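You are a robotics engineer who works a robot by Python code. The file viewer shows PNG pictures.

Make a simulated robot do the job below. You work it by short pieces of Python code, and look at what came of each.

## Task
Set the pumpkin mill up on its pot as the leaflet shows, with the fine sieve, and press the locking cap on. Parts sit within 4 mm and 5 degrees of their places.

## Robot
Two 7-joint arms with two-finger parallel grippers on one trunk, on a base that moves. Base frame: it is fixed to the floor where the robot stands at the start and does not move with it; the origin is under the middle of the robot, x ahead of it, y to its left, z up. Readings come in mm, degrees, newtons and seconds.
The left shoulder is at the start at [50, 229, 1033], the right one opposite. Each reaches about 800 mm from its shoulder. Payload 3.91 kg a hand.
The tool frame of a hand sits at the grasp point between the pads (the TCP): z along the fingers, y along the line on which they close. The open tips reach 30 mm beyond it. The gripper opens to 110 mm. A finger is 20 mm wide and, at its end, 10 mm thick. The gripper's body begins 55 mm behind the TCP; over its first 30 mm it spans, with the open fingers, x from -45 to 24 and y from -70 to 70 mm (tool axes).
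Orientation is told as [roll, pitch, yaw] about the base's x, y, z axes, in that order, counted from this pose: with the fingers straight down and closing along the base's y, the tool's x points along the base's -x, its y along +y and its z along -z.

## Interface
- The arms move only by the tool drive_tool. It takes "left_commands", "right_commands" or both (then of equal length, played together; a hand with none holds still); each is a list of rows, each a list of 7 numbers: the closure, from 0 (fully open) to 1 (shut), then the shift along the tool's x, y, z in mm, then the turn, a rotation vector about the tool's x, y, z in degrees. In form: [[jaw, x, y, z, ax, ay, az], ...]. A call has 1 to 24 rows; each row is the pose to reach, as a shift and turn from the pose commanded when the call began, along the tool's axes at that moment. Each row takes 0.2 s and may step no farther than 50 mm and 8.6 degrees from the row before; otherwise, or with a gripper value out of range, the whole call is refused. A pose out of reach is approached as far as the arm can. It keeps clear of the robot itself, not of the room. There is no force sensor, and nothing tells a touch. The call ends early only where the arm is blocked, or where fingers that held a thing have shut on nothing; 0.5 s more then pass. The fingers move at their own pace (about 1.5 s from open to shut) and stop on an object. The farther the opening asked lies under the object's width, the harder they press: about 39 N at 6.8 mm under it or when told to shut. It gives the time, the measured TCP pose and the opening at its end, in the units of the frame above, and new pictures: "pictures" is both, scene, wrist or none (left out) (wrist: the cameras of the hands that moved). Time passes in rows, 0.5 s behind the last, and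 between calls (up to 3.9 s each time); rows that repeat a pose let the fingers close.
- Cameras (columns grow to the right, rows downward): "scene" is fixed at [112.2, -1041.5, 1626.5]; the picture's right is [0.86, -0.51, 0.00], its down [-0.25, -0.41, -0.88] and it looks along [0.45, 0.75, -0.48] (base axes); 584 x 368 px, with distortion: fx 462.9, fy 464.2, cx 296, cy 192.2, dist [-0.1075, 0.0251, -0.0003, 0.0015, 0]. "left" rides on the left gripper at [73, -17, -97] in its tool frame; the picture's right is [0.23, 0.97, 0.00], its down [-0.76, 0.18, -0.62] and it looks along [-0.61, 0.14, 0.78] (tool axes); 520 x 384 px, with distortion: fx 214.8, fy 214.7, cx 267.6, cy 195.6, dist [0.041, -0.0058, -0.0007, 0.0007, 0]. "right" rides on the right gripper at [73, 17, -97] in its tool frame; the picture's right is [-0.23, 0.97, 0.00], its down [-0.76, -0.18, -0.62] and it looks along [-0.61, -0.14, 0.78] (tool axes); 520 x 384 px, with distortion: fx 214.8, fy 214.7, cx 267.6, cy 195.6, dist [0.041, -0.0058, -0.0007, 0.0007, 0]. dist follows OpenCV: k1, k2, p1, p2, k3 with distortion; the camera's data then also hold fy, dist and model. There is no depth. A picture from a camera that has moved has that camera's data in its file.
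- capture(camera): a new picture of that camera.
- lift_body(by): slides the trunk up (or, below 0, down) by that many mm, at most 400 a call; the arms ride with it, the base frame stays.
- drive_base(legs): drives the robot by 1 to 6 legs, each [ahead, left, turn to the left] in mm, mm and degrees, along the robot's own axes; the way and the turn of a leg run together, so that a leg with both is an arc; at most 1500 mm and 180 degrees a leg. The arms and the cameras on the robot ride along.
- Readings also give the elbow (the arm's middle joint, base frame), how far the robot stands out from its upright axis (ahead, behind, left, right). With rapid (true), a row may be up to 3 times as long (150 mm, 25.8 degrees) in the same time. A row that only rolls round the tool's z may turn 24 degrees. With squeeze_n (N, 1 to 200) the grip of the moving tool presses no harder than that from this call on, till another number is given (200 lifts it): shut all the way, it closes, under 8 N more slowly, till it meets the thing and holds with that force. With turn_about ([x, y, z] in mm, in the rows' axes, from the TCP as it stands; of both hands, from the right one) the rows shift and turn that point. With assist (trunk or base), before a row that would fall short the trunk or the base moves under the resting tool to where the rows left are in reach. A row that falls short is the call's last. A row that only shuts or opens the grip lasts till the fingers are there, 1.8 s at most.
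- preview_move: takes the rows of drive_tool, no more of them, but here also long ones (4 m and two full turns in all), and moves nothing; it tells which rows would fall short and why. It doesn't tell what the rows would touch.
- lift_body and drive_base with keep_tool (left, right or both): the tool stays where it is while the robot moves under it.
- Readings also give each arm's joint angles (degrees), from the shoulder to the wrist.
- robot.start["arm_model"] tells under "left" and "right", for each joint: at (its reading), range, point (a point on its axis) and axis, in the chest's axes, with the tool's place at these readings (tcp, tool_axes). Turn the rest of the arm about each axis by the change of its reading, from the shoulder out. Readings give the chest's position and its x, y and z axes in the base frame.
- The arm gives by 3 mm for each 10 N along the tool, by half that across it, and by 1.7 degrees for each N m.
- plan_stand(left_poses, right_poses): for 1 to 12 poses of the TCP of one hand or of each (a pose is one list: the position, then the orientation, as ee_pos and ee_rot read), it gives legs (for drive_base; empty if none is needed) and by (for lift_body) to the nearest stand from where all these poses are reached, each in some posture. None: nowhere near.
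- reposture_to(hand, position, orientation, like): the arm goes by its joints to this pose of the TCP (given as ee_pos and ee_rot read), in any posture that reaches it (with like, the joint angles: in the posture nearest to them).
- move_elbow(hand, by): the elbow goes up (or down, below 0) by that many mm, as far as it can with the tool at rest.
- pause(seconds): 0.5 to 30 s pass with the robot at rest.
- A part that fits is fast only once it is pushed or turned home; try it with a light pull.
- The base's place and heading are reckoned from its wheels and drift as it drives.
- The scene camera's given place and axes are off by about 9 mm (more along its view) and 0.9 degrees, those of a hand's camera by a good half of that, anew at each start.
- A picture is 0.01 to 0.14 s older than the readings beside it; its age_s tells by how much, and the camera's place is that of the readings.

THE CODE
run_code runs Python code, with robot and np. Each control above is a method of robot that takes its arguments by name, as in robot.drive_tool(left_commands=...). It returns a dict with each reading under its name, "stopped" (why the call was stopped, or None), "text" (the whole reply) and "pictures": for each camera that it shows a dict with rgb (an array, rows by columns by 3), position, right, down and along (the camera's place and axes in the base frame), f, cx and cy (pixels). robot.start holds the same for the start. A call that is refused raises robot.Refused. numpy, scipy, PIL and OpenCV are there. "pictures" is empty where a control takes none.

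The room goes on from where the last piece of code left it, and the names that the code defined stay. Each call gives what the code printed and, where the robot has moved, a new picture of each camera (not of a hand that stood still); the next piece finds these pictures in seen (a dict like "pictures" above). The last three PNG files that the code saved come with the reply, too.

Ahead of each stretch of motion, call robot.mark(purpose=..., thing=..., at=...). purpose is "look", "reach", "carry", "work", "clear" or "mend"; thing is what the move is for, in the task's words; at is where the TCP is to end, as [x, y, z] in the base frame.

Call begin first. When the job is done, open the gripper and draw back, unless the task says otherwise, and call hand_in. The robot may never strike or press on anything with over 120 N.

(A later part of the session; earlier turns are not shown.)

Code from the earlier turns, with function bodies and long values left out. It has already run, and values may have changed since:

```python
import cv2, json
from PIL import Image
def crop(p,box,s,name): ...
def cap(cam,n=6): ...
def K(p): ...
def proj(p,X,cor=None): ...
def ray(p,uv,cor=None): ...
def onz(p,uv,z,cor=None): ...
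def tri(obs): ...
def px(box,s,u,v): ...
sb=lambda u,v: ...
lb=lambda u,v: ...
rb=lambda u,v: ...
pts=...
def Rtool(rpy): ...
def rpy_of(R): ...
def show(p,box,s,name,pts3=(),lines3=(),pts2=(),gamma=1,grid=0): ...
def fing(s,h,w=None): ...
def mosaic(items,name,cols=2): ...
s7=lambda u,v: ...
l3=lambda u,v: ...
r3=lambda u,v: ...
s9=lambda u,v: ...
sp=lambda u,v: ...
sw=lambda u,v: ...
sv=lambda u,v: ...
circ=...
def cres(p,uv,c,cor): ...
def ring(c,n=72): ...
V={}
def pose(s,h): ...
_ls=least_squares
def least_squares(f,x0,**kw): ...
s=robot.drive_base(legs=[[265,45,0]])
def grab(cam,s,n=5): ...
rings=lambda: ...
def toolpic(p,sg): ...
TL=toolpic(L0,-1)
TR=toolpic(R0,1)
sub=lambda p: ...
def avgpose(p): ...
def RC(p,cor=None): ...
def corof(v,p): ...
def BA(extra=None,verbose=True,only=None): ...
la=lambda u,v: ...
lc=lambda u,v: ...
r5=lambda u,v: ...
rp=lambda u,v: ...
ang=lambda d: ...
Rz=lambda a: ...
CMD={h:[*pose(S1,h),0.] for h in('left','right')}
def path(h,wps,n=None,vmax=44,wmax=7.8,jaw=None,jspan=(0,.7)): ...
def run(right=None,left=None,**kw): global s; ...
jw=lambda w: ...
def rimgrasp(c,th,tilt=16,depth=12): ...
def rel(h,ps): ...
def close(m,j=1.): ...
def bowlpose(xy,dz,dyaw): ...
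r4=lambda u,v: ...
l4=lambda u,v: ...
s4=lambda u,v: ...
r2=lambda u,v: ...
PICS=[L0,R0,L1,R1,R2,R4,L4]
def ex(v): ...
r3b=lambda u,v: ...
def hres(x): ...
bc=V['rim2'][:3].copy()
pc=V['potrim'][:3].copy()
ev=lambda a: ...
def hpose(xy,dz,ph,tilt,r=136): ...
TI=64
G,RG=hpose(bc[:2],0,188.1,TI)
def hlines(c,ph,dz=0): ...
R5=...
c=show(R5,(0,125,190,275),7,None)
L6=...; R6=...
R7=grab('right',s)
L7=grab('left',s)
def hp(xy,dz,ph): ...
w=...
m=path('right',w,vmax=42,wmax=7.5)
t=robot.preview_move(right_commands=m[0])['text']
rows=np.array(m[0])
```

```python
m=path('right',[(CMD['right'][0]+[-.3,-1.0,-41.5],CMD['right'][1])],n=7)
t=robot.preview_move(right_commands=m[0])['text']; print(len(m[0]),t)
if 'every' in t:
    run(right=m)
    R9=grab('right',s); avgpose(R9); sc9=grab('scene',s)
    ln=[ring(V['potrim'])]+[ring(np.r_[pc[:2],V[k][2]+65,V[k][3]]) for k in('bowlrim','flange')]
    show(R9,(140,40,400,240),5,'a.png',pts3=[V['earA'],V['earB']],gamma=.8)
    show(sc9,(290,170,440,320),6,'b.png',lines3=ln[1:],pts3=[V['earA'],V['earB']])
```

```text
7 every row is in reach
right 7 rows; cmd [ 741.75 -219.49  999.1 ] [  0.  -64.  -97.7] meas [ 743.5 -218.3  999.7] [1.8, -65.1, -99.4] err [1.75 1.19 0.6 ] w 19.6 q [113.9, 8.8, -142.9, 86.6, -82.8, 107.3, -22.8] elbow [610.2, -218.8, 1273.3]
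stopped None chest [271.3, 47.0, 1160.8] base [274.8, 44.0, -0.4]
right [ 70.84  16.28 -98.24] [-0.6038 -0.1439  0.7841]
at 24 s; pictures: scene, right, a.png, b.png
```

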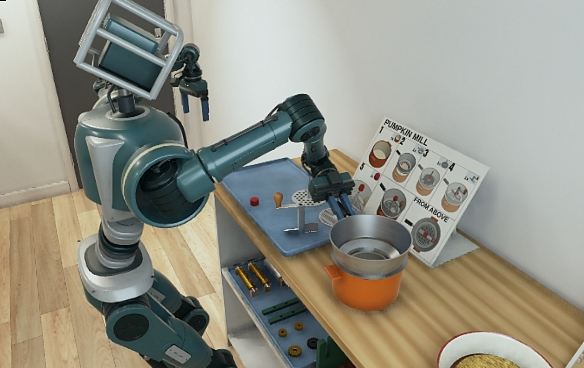

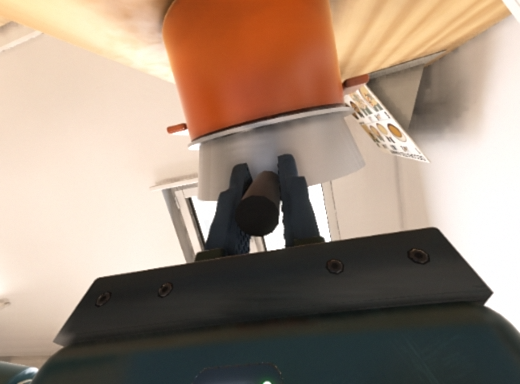

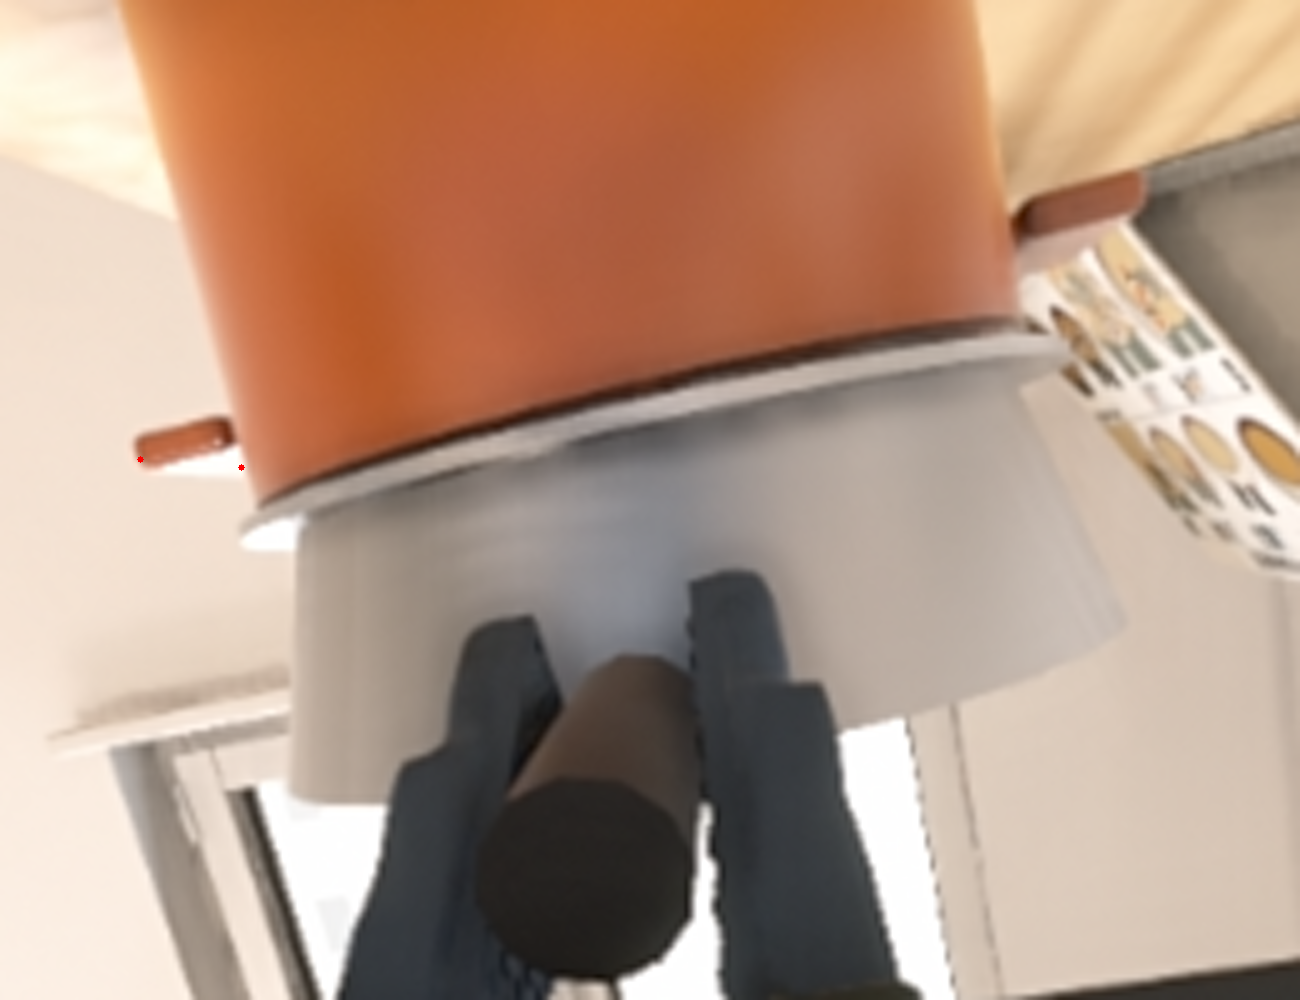

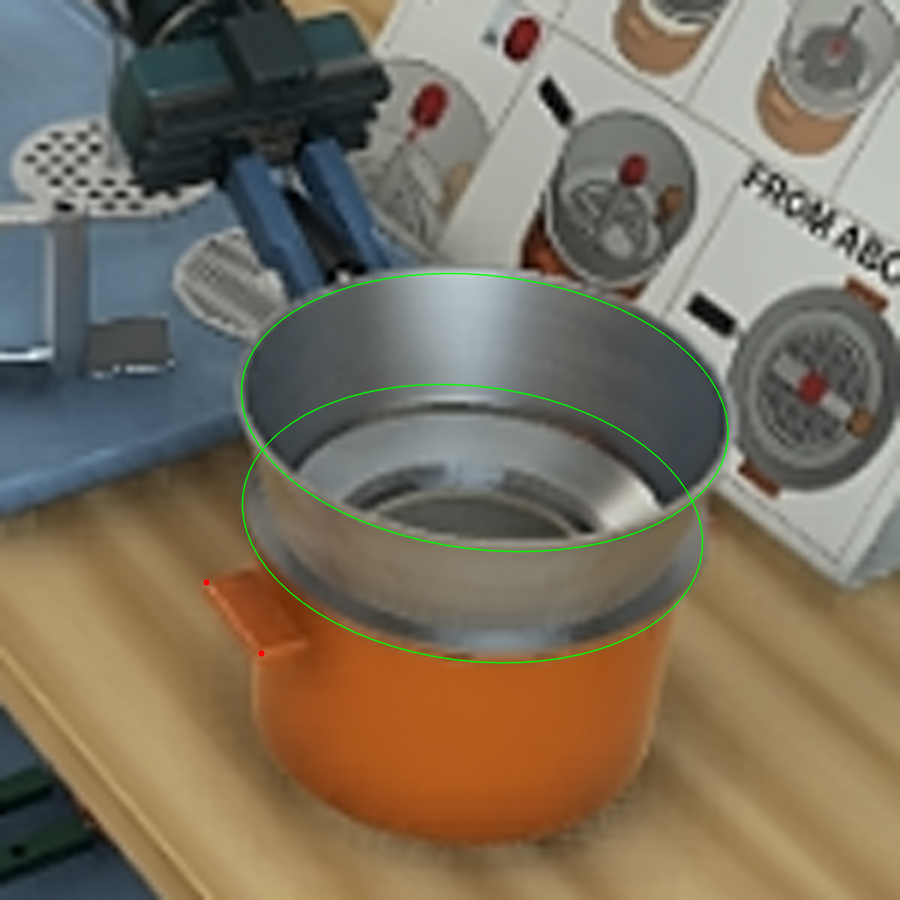

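```python
def openfirst(h,j,mk):
    CMD[h][2]=j; m=mk(); return [[j,0,0,0,0,0,0]]+m[0],m[1]
YAW=-97.7; RV=Rtool([0,0,YAW]); ft=V['finetop'].copy()
P0=CMD['right'][0]
robot.mark(purpose="clear",thing="mill bowl",at=P0.round().tolist())
CMD['right'][2]=jw(40)
m=path('right',[(P0+[4,25,35],Rtool([0,-56,YAW])),(np.array([800,-110,1055]),Rtool([0,-22,YAW])),(ft+[0,0,48],RV)])
t=robot.preview_move(right_commands=m[0])['text']; print(len(m[0]),t)
if 'every' in t:
    run(right=([[jw(40),0,0,0,0,0,0]],CMD['right']))
    R10=grab('right',s); avgpose(R10)
    show(R10,(140,40,400,240),5,'c.png',pts3=[V['earA'],V['earB']],gamma=.8)
    robot.mark(purpose="reach",thing="fine sieve",at=(ft-[0,0,8]).round().tolist())
    run(right=m)
    R11=grab('right',s); avgpose(R11); sc11=grab('scene',s)
    ln=[ring(np.r_[pc[:2],V[k][2]+65,V[k][3]]) for k in('bowlrim','flange')]
    show(R11,(50,20,400,270),4,'a.png',lines3=[ring(V['fine']),ring(np.r_[ft,4.5]),ring(np.r_[V['tubetop'],10])]+fing(s,'right'))
    show(sc11,(290,170,440,320),6,'b.png',lines3=ln+hlines(pc,82.3,66),pts3=[V['earA'],V['earB']])
```

```text
10 every row is in reach
right 1 rows; cmd [ 741.75 -219.49  999.1 ] [  0.  -64.  -97.7] meas [ 743.6 -219.2  999.2] [0.0, -64.1, -97.4] err [1.85 0.29 0.1 ] w 39.8 q [114.1, 9.3, -142.7, 86.9, -82.9, 106.7, -23.6] elbow [606.9, -223.6, 1271.4]
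stopped None chest [271.5, 46.9, 1160.7] base [274.8, 44.0, -0.4]
right [ 72.05  15.85 -97.79] [-0.606  -0.1433  0.7824]
right 10 rows; cmd [ 846.82  -56.18 1013.2 ] [  0.    0.  -97.7] meas [ 847.5  -53.3 1011.7] [0.0, -0.1, -97.4] err [ 0.68  2.88 -1.5 ] w 39.8 q [106.8, 13.8, -114.3, 61.6, -65.9, 81.0, -40.4] elbow [617.9, -238.8, 1240.2]
stopped None chest [271.6, 46.9, 1160.7] base [274.8, 44.0, -0.4]
right [ 72.15  18.04 -98.43] [-0.6071 -0.1431  0.7816]
at 27 s; pictures: scene, right, c.png, a.png, b.png
```

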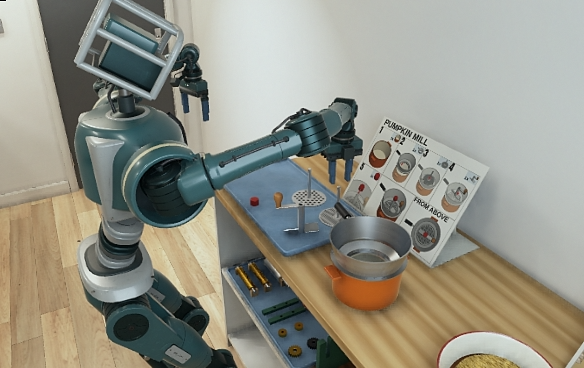

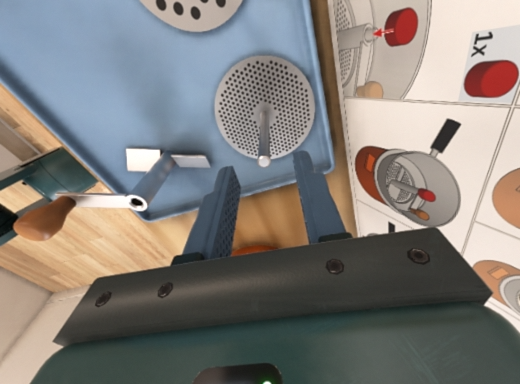

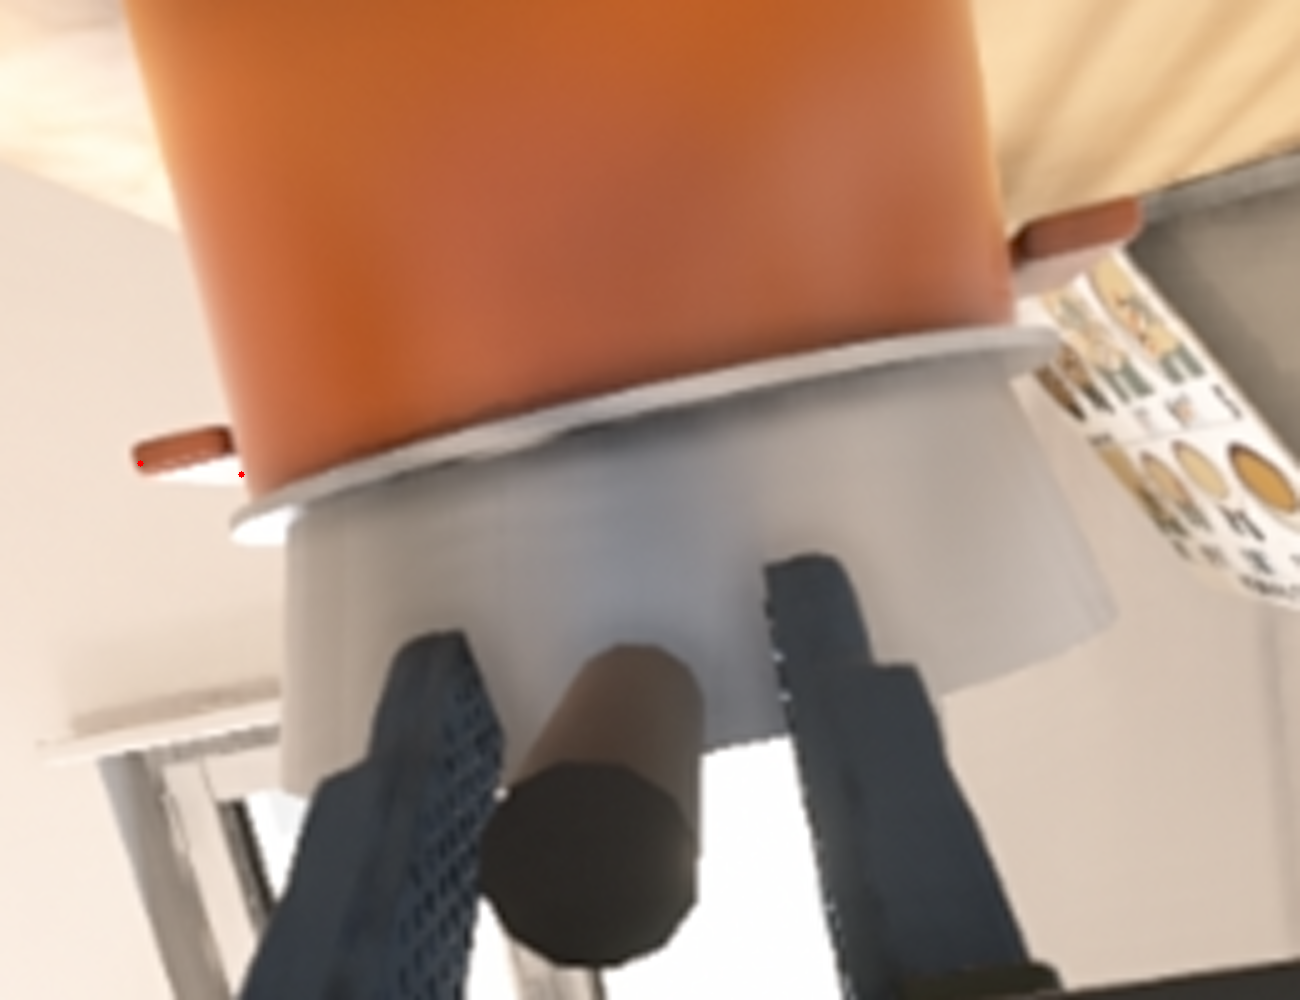

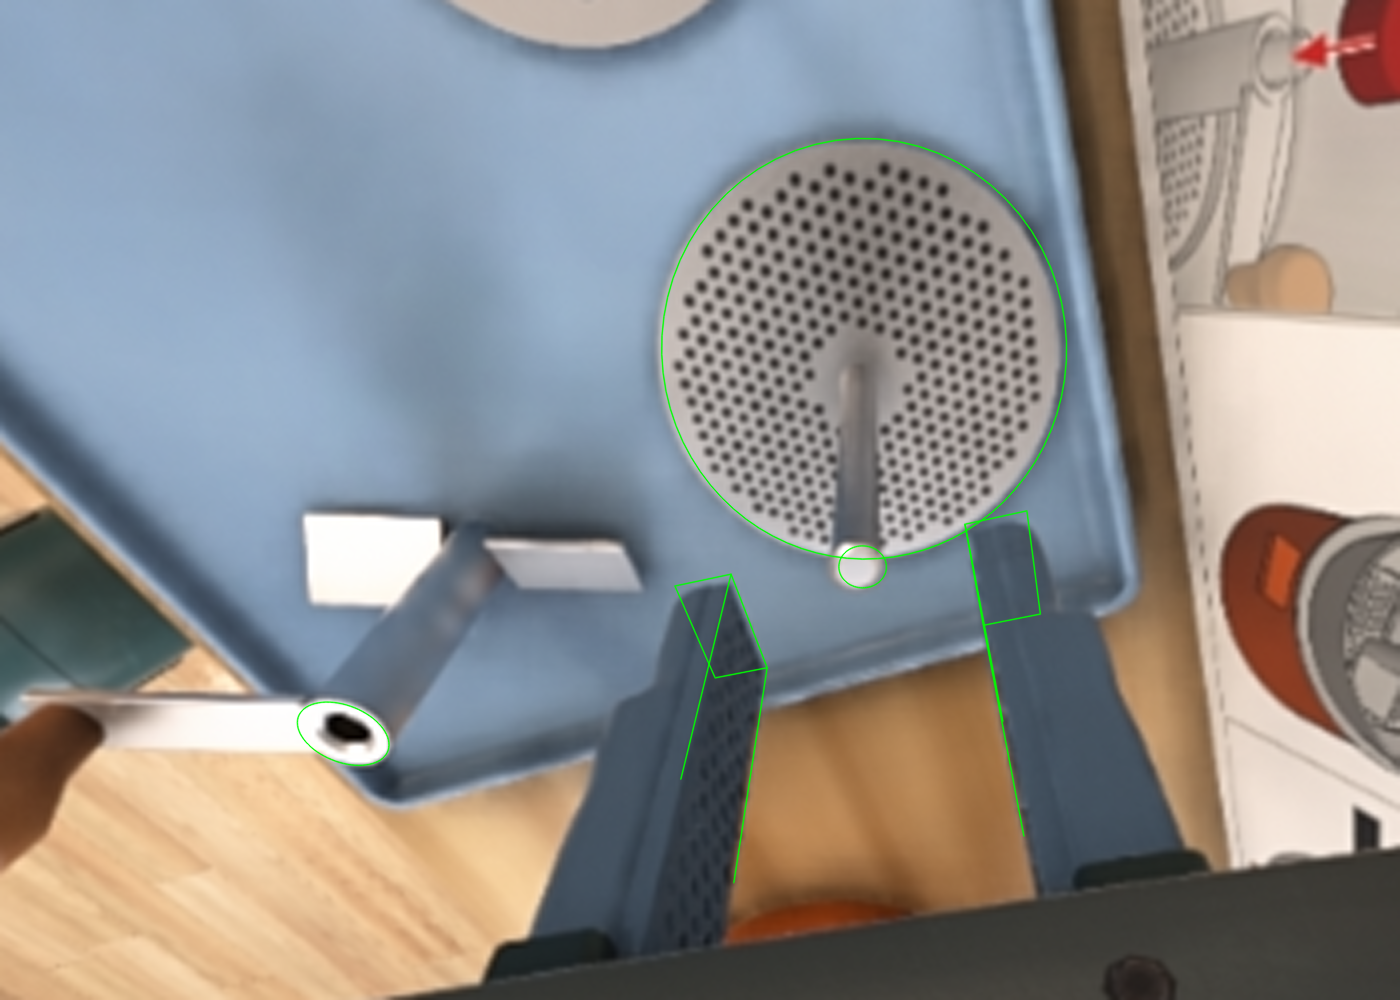

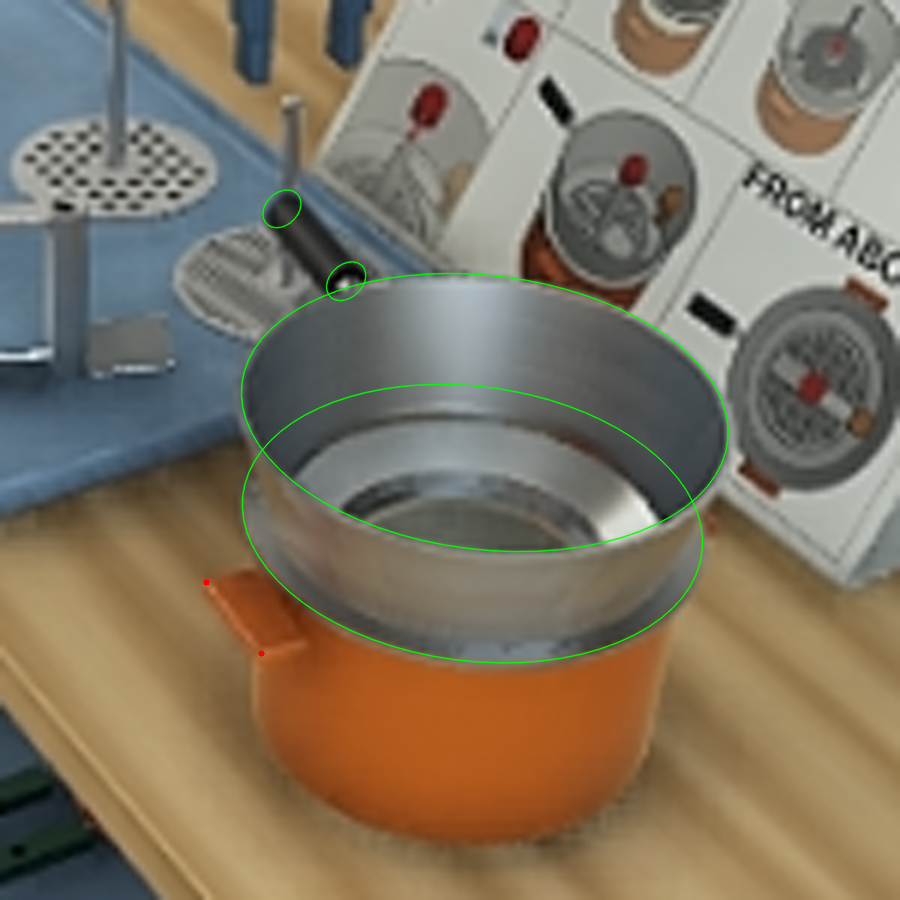

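```python
r11=lambda u,v:px((50,20),4,u,v)
def ortho(p,c,z,half,sc=6,yaw=0):
    g=(np.arange(2*half*sc)+.5)/sc-half; a,b=np.meshgrid(g,g)
    X=np.stack([-b,-a,np.zeros_like(a)],-1)@Rz(yaw).T+[c[0],c[1],z]
    uv=proj(p,X).astype(np.float32)
    return np.clip(cv2.remap(p['rgbf'].astype(np.float32),uv[...,0],uv[...,1],cv2.INTER_CUBIC),0,255).astype(np.uint8)
pts['finetop'].append((R11,r11(860,567))); pts['tubetop'].append((R11,r11(344,732)))
circ['fine']['obs'].append((R11,[r11(*a) for a in[(658,350),(720,200),(860,140),(1000,195),(1065,345),(1010,490),(920,548),(780,535),(700,470)]]))
PICS.append(R11)
r=BA(ex,only=['finetop','fine','tubetop','knobtop','potrim','captop'])
print(onz(R11,r11(860,567),V['finetop'][2]))
e=onz(R11,np.array([r11(110,700),r11(295,700),r11(105,748),r11(305,752)]),V['tubetop'][2]); print(e,ang(e[0]-e[1]),ang(e[2]-e[3]),ang(V['knobtop']-V['tubetop']))
mosaic([ortho(R11,V['fine'],V['fine'][2],62),ortho(R11,V['tubetop']+[-30,10,0],V['tubetop'][2],62)],'a.png')
c=show(R11,(330,0,520,240),6,None); Image.fromarray(np.rot90(c)).save('b.png')
```

```text
cam_scene [ 0.21 -1.26 25.23 -0.53 -0.05 -0.56] sd [2.68 2.51 3.27 0.1  0.11 0.11] []
cam_left [ 5.57  1.21  7.99 -0.07 -0.02 -0.14] sd [0.29 0.52 0.98 0.11 0.11 0.09] []
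cam_right [ 1.1  -3.31 -2.08  0.04  0.25  0.2 ] sd [0.35 0.52 1.02 0.1  0.09 0.09] []
captop [663.41 143.39 876.08] sd [0.56 0.53 1.27] ['1.3']
knobtop [648.82 -41.07 983.54] sd [1.04 0.86 1.56] ['1.2']
tubetop [710.54 -63.35 949.29] sd [0.68 0.59 1.15] ['0.6']
finetop [846.57 -56.14 965.49] sd [0.55 0.58 1.13] ['1.7']
potrim [ 723.68 -352.67  949.39   82.45] sd [0.89 0.87 1.33 0.31] ['1.1', '1.4', '2.3']
fine [846.75 -56.15 860.09  56.5 ] sd [0.55 0.55 1.18 0.15] ['1.6', '1.7', '2.7', '1.5', '1.9']
n0 [ 0.14  0.42 -0.39 -0.06 -0.05 -0.06] sd [0.48 0.46 0.45 0.08 0.09 0.09] ['0.8']
n1 [-0.12 -0.06  0.1   0.04 -0.04  0.02] sd [0.48 0.47 0.47 0.08 0.08 0.08] ['0.4']
n2 [-0.15 -0.33  0.12  0.09 -0.06 -0.04] sd [0.42 0.42 0.38 0.08 0.08 0.08] ['0.9']
n3 [ 0.17  0.12 -0.41 -0.03  0.05  0.1 ] sd [0.45 0.44 0.43 0.07 0.07 0.07] ['1.0']
n4 [ 0.12 -0.05  0.28  0.03  0.03 -0.07] sd [0.42 0.41 0.43 0.09 0.08 0.09] ['0.7']
n5 [-0.34 -0.12  0.34 -0.02 -0.07  0.  ] sd [0.43 0.41 0.42 0.08 0.08 0.09] ['0.7']
n6 [ 0.16 -0.13  0.14  0.01  0.05  0.02] sd [0.48 0.46 0.48 0.09 0.09 0.09] ['0.5']
n7 [ 0.08  0.13 -0.24 -0.05  0.01 -0.  ] sd [0.45 0.43 0.45 0.09 0.09 0.09] ['0.5']
TP [ 0.48 -0.1   0.29  0.58  0.06  0.57  0.6   0.13  0.42  0.03  0.95  0.89  0.1  -1.09  0.13 -0.62 -0.17  0.51 -0.42  0.36 -1.24  0.04]
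extra [ 0.08 -0.3  -1.05  0.23  0.42  0.09 -0.52  0.04 -0.16 -0.85 -0.59  0.02 -0.09  0.27  0.02  1.   -0.38  0.69  0.93 -0.27  0.02]
[846.52 -56.21 965.49]
[[668.63 -36.93 949.29]
 [707.12 -51.51 949.29]
 [654.94 -47.53 949.29]
 [697.37 -65.19 949.29]] 159.25219503701166 157.38739392439157 160.15702893459485
at 27 s; pictures: a.png, b.png
```

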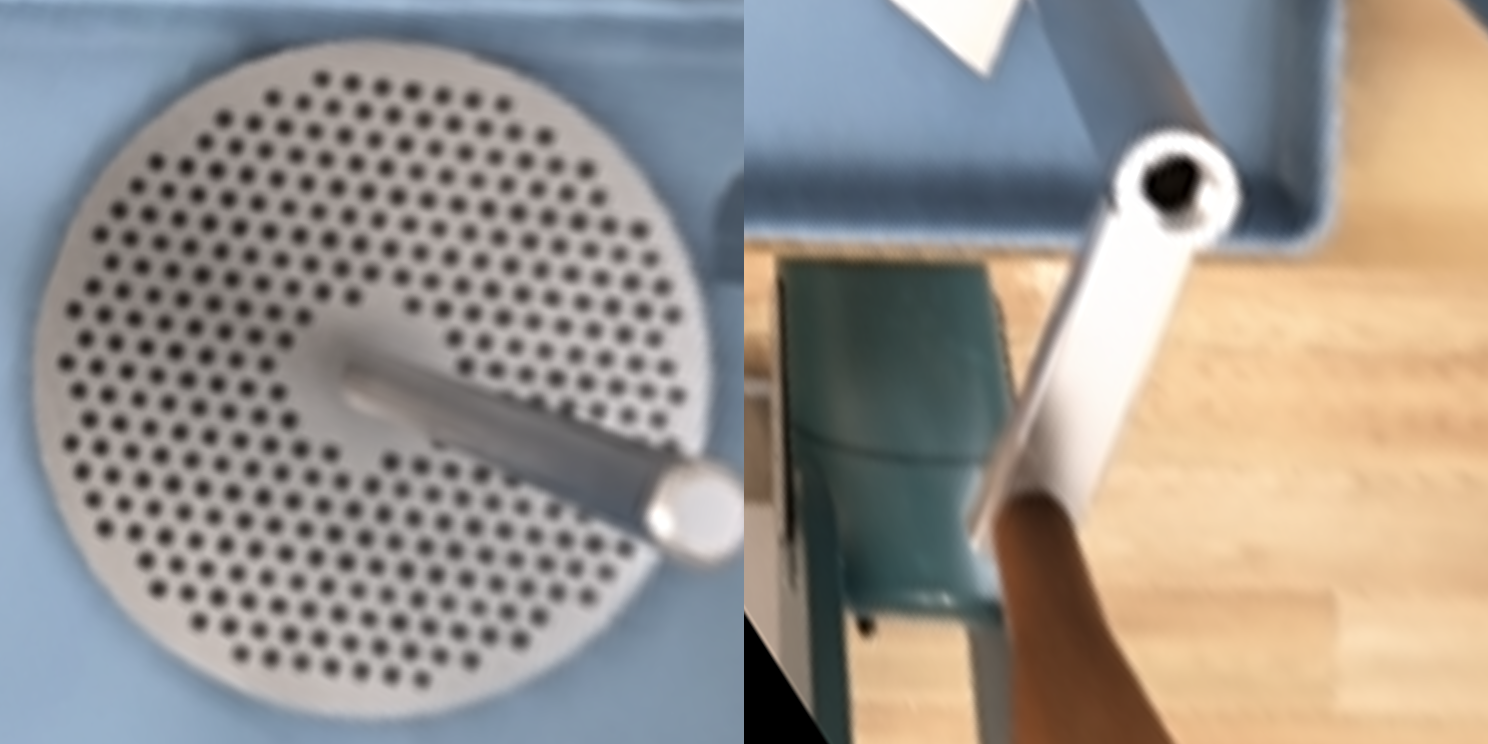

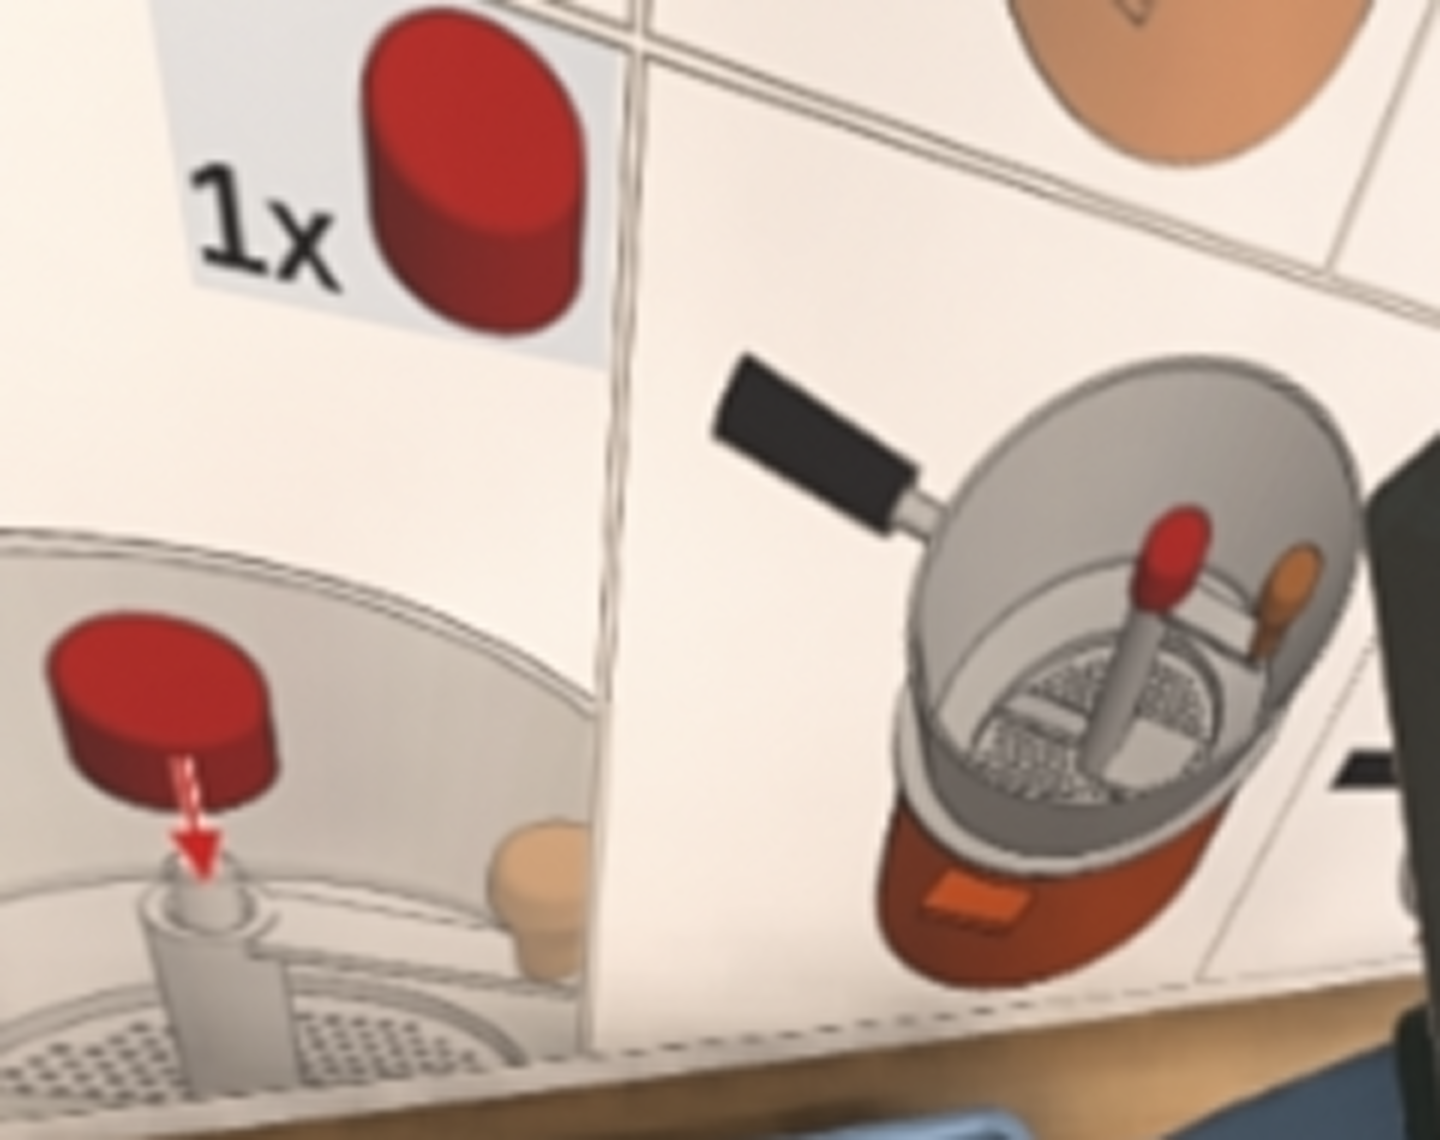

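```python
def tcp(p):
    P,R=pose(p['st'],p['cam']); return p['position']-R@(TR if p['cam']=='right' else TL)['position']
OFF=tcp(R11)-CMD['right'][0]; print(OFF)
run(right=close(path('right',[(np.array([846.6,-56.2,956])-[OFF[0],OFF[1],0],RV)],vmax=22,jaw=jw(28))))
R12=grab('right',s); avgpose(R12); print(tcp(R12))
show(R12,(150,40,390,270),5,'a.png',lines3=[ring(V['fine']),ring(np.r_[V['finetop'],5])])
```

```text
[ 1.14  2.39 -0.94]
right 5 rows; cmd [845.46 -58.59 956.  ] [  0.    0.  -97.7] meas [846.4 -56.9 955.4] [0.1, -0.1, -97.5] err [ 0.94  1.69 -0.6 ] w 9.3 q [102.6, 14.0, -117.6, 63.3, -67.4, 74.7, -39.5] elbow [622.1, -240.2, 1217.5]
stopped None chest [271.6, 46.8, 1159.8] base [274.8, 44.0, -0.4]
right [ 71.61  16.75 -98.6 ] [-0.6092 -0.1432  0.78  ]
[846.18 -57.57 956.05]
at 29 s; pictures: scene, right, a.png
```

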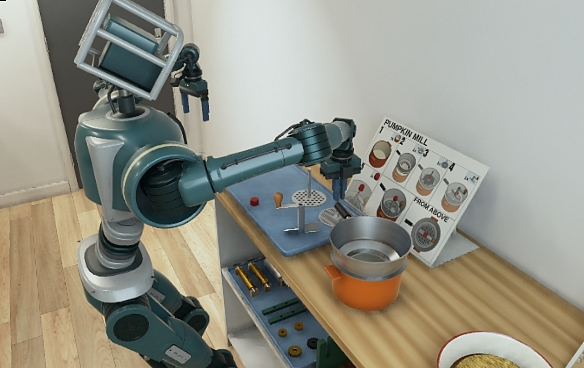

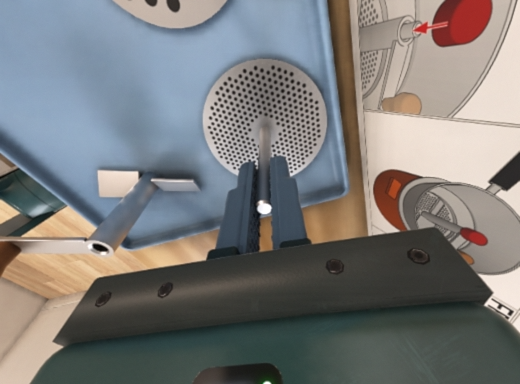

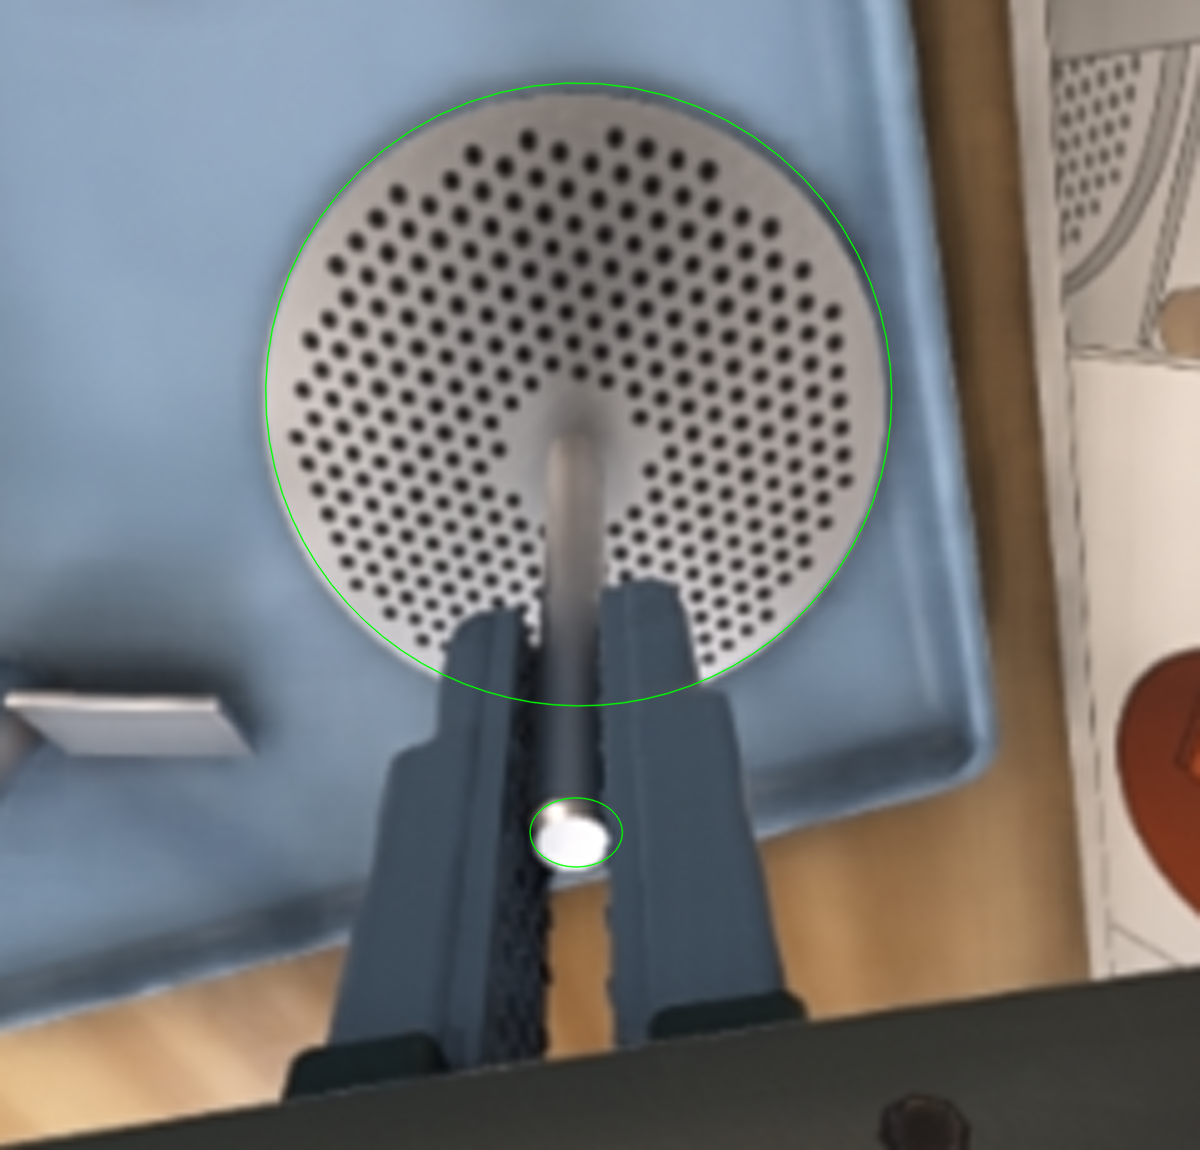

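```python
pc=V['potrim'][:3].copy()
robot.mark(purpose="carry",thing="fine sieve",at=[724,-353,1024])
P0=CMD['right'][0]
m=path('right',[(P0+[-1,0,70],RV),(np.array([828,-90,1130]),RV),(np.array([780,-215,1145]),RV),(np.array([728,-340,1130]),RV),(np.array([pc[0]-.8,pc[1]-.8,1085]),RV)],vmax=40)
t=robot.preview_move(right_commands=m[0])['text']; print(len(m[0]),t)
if 'every' in t:
    run(right=m)
    R13=grab('right',s); avgpose(R13); sc13=grab('scene',s); print(tcp(R13))
    ln=[ring(np.r_[pc[:2],V[k][2]+65,V[k][3]]) for k in('bowlrim','cone','seat','hole')]
    show(R13,(120,0,420,250),5,'a.png',lines3=ln)
```

```text
16 every row is in reach
right 16 rows; cmd [ 722.88 -353.47 1085.  ] [  0.    0.  -97.7] meas [ 724.2 -354.7 1084.5] [0.1, -0.1, -97.5] err [ 1.32 -1.23 -0.5 ] w 9.3 q [128.8, 64.5, -120.8, 92.0, -74.3, 94.5, -59.1] elbow [442.8, -453.0, 1244.8]
stopped None chest [271.6, 46.7, 1159.9] base [274.8, 44.0, -0.4]
right [ 72.43  16.84 -97.9 ] [-0.6073 -0.1437  0.7814]
[ 724.08 -354.97 1084.8 ]
at 32 s; pictures: scene, right, a.png
```

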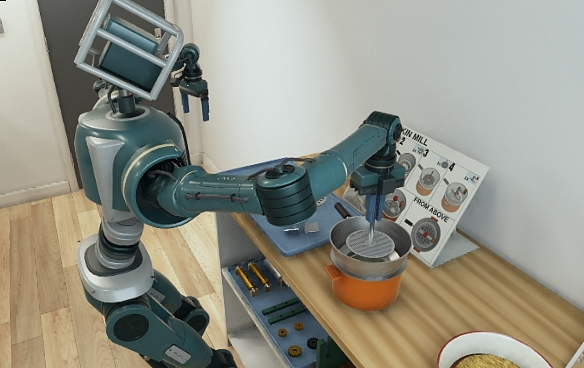

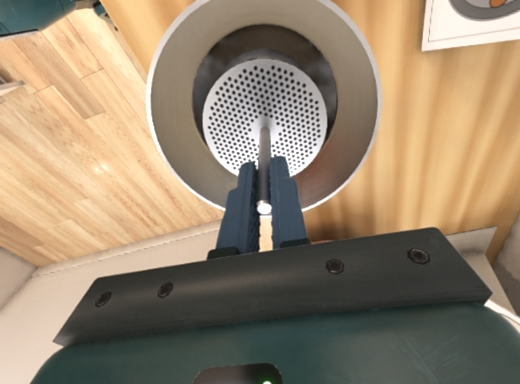

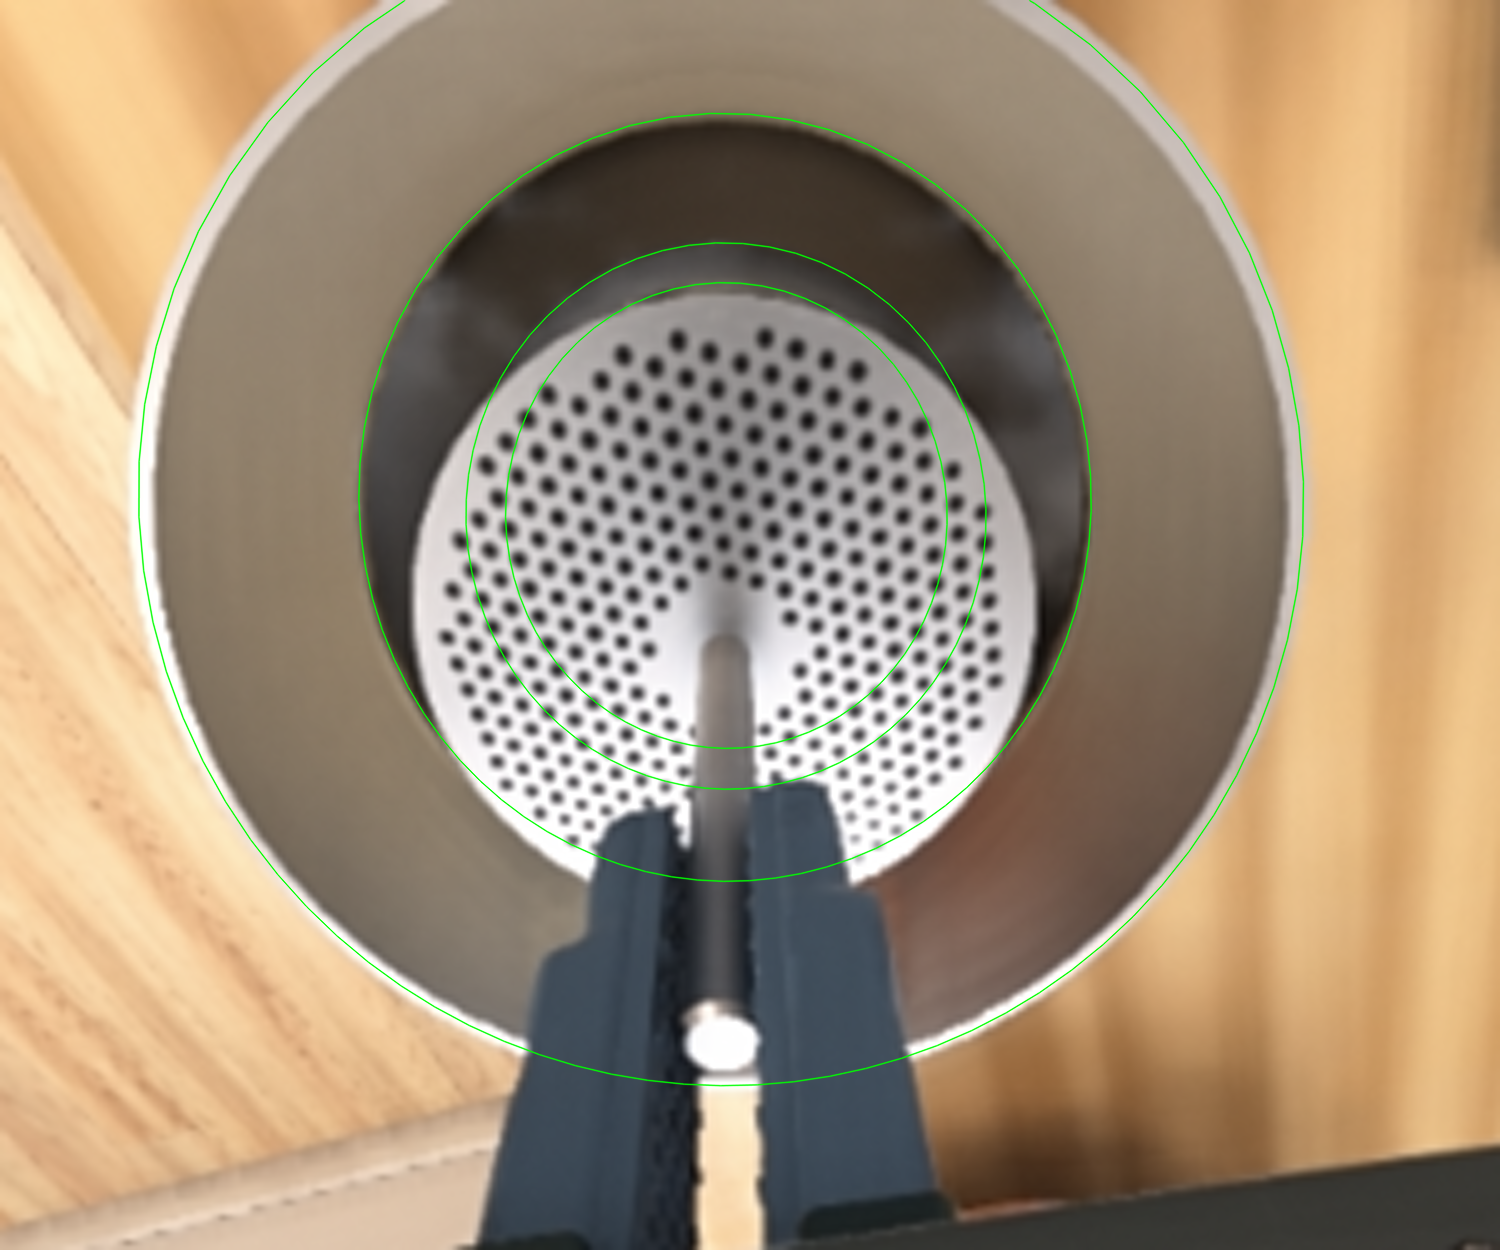

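```python
from scipy.ndimage import map_coordinates,gaussian_filter1d
def snap(p,c,w=3,n=90,sign=0,mask=None,chan=None):
    X=ring(c,n+1)[:-1]; u=proj(p,X); t=np.roll(u,-1,0)-np.roll(u,1,0); nn=np.c_[t[:,1],-t[:,0]]; nn/=np.linalg.norm(nn,axis=1)[:,None]
    nn*=np.sign(((u-u.mean(0))*nn).sum(1))[:,None]
    g=p['rgbf']@(np.ones(3)/3 if chan is None else np.array(chan)); ds=np.arange(-w-1,w+1.01,.1); out=[]
    for a,b in zip(u,nn):
        q=a+ds[:,None]*b
        if q.min()<1 or q[:,0].max()>g.shape[1]-2 or q[:,1].max()>g.shape[0]-2 or (mask and not mask(a)): continue
        pr=gaussian_filter1d(map_coordinates(g,[q[:,1],q[:,0]],order=1),5,order=1)*10
        pr=np.abs(pr) if sign==0 else pr*sign
        k=np.argmax(pr[10:-10])+10
        if pr[k]>4 and 10<k<len(ds)-11: out.append(q[k])
    return np.array(out)
def fitring(p,c,free='xyr',**kw):
    c=np.array(c,float); ii=['xyzr'.index(a) for a in free]
    for it in range(2):
        uv=snap(p,c,**kw)
        def f(x):
            d=c.copy(); d[ii]=x; return cres(p,uv,d,None)
        o=_ls(f,c[ii],loss='cauchy',f_scale=.3); c[ii]=o.x
    good=np.abs(o.fun)<.7
    print('ring',c,'n',good.sum(),'/',len(uv),'rms %.2f'%o.fun[good].std())
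    return c,uv[good]
nof=lambda a:not(215<a[0]<315 and a[1]>152)
T=tcp(R13)
d,_=fitring(R13,[724,-354.5,T[2]-96,56.5],sign=-1,mask=nof)
d2,_=fitring(R12,V['fine'],sign=-1,mask=nof)
c1,_=fitring(R13,[*pc[:2],V['cone'][2]+64.5,75.4],sign=1,mask=lambda a:a[1]<135)
c2,_=fitring(R13,[723.4,-353.2,V['bowlrim'][2]+64.5,91.5],sign=1,mask=nof)
print(T,V['cone'],V['seat'],V['hole'])
```

```text
ring [ 723.26 -353.99  988.8    56.46] n 58 / 58 rms 0.15
ring [845.59 -57.06 860.09  56.34] n 58 / 58 rms 0.13
ring [ 723.22 -353.35  949.84   75.27] n 51 / 53 rms 0.25
ring [ 723.54 -352.7  1006.29   91.32] n 60 / 60 rms 0.14
[ 724.08 -354.97 1084.8 ] [814.02 271.6  885.34  75.34] [813.57 271.64 870.54  56.95] [813.86 271.66 861.83  49.9 ]
at 32 s; pictures: none, as the robot has not moved
```

```python
run(right=path('right',[(CMD['right'][0]+[.1,.6,-60],RV)],n=7))
R14=grab('right',s); avgpose(R14); sc14=grab('scene',s); T=tcp(R14); print(T)
d,_=fitring(R14,[723.3,-353.2,T[2]-96,56.4],sign=-1,mask=nof)
c1,_=fitring(R14,[723.3,-353.2,V['cone'][2]+64.5,75.4],sign=1,mask=nof)
c2,_=fitring(R14,[723.4,-353.2,V['bowlrim'][2]+64.5,91.4],sign=1,mask=nof)
show(R14,(150,10,390,230),6,'a.png',gamma=.7)
```

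```text
right 7 rows; cmd [ 722.98 -352.87 1025.  ] [  0.    0.  -97.7] meas [ 724.9 -351.8 1026.5] [-0.1, -0.3, -97.4] err [1.92 1.07 1.5 ] w 9.3 q [122.4, 66.2, -122.1, 95.1, -77.9, 87.2, -57.7] elbow [444.7, -461.1, 1225.6]
stopped None chest [271.7, 46.7, 1159.8] base [274.8, 44.0, -0.4]
right [ 72.09  18.43 -97.81] [-0.6057 -0.1415  0.783 ]
[ 725.55 -352.34 1026.76]
ring [ 724.61 -353.14  930.76   56.01] n 35 / 49 rms 0.37
ring [ 724.87 -352.66  949.84   75.98] n 46 / 53 rms 0.22
ring [ 725.15 -352.19 1006.29   91.46] n 58 / 58 rms 0.15
at 34 s; pictures: scene, right, a.png
```

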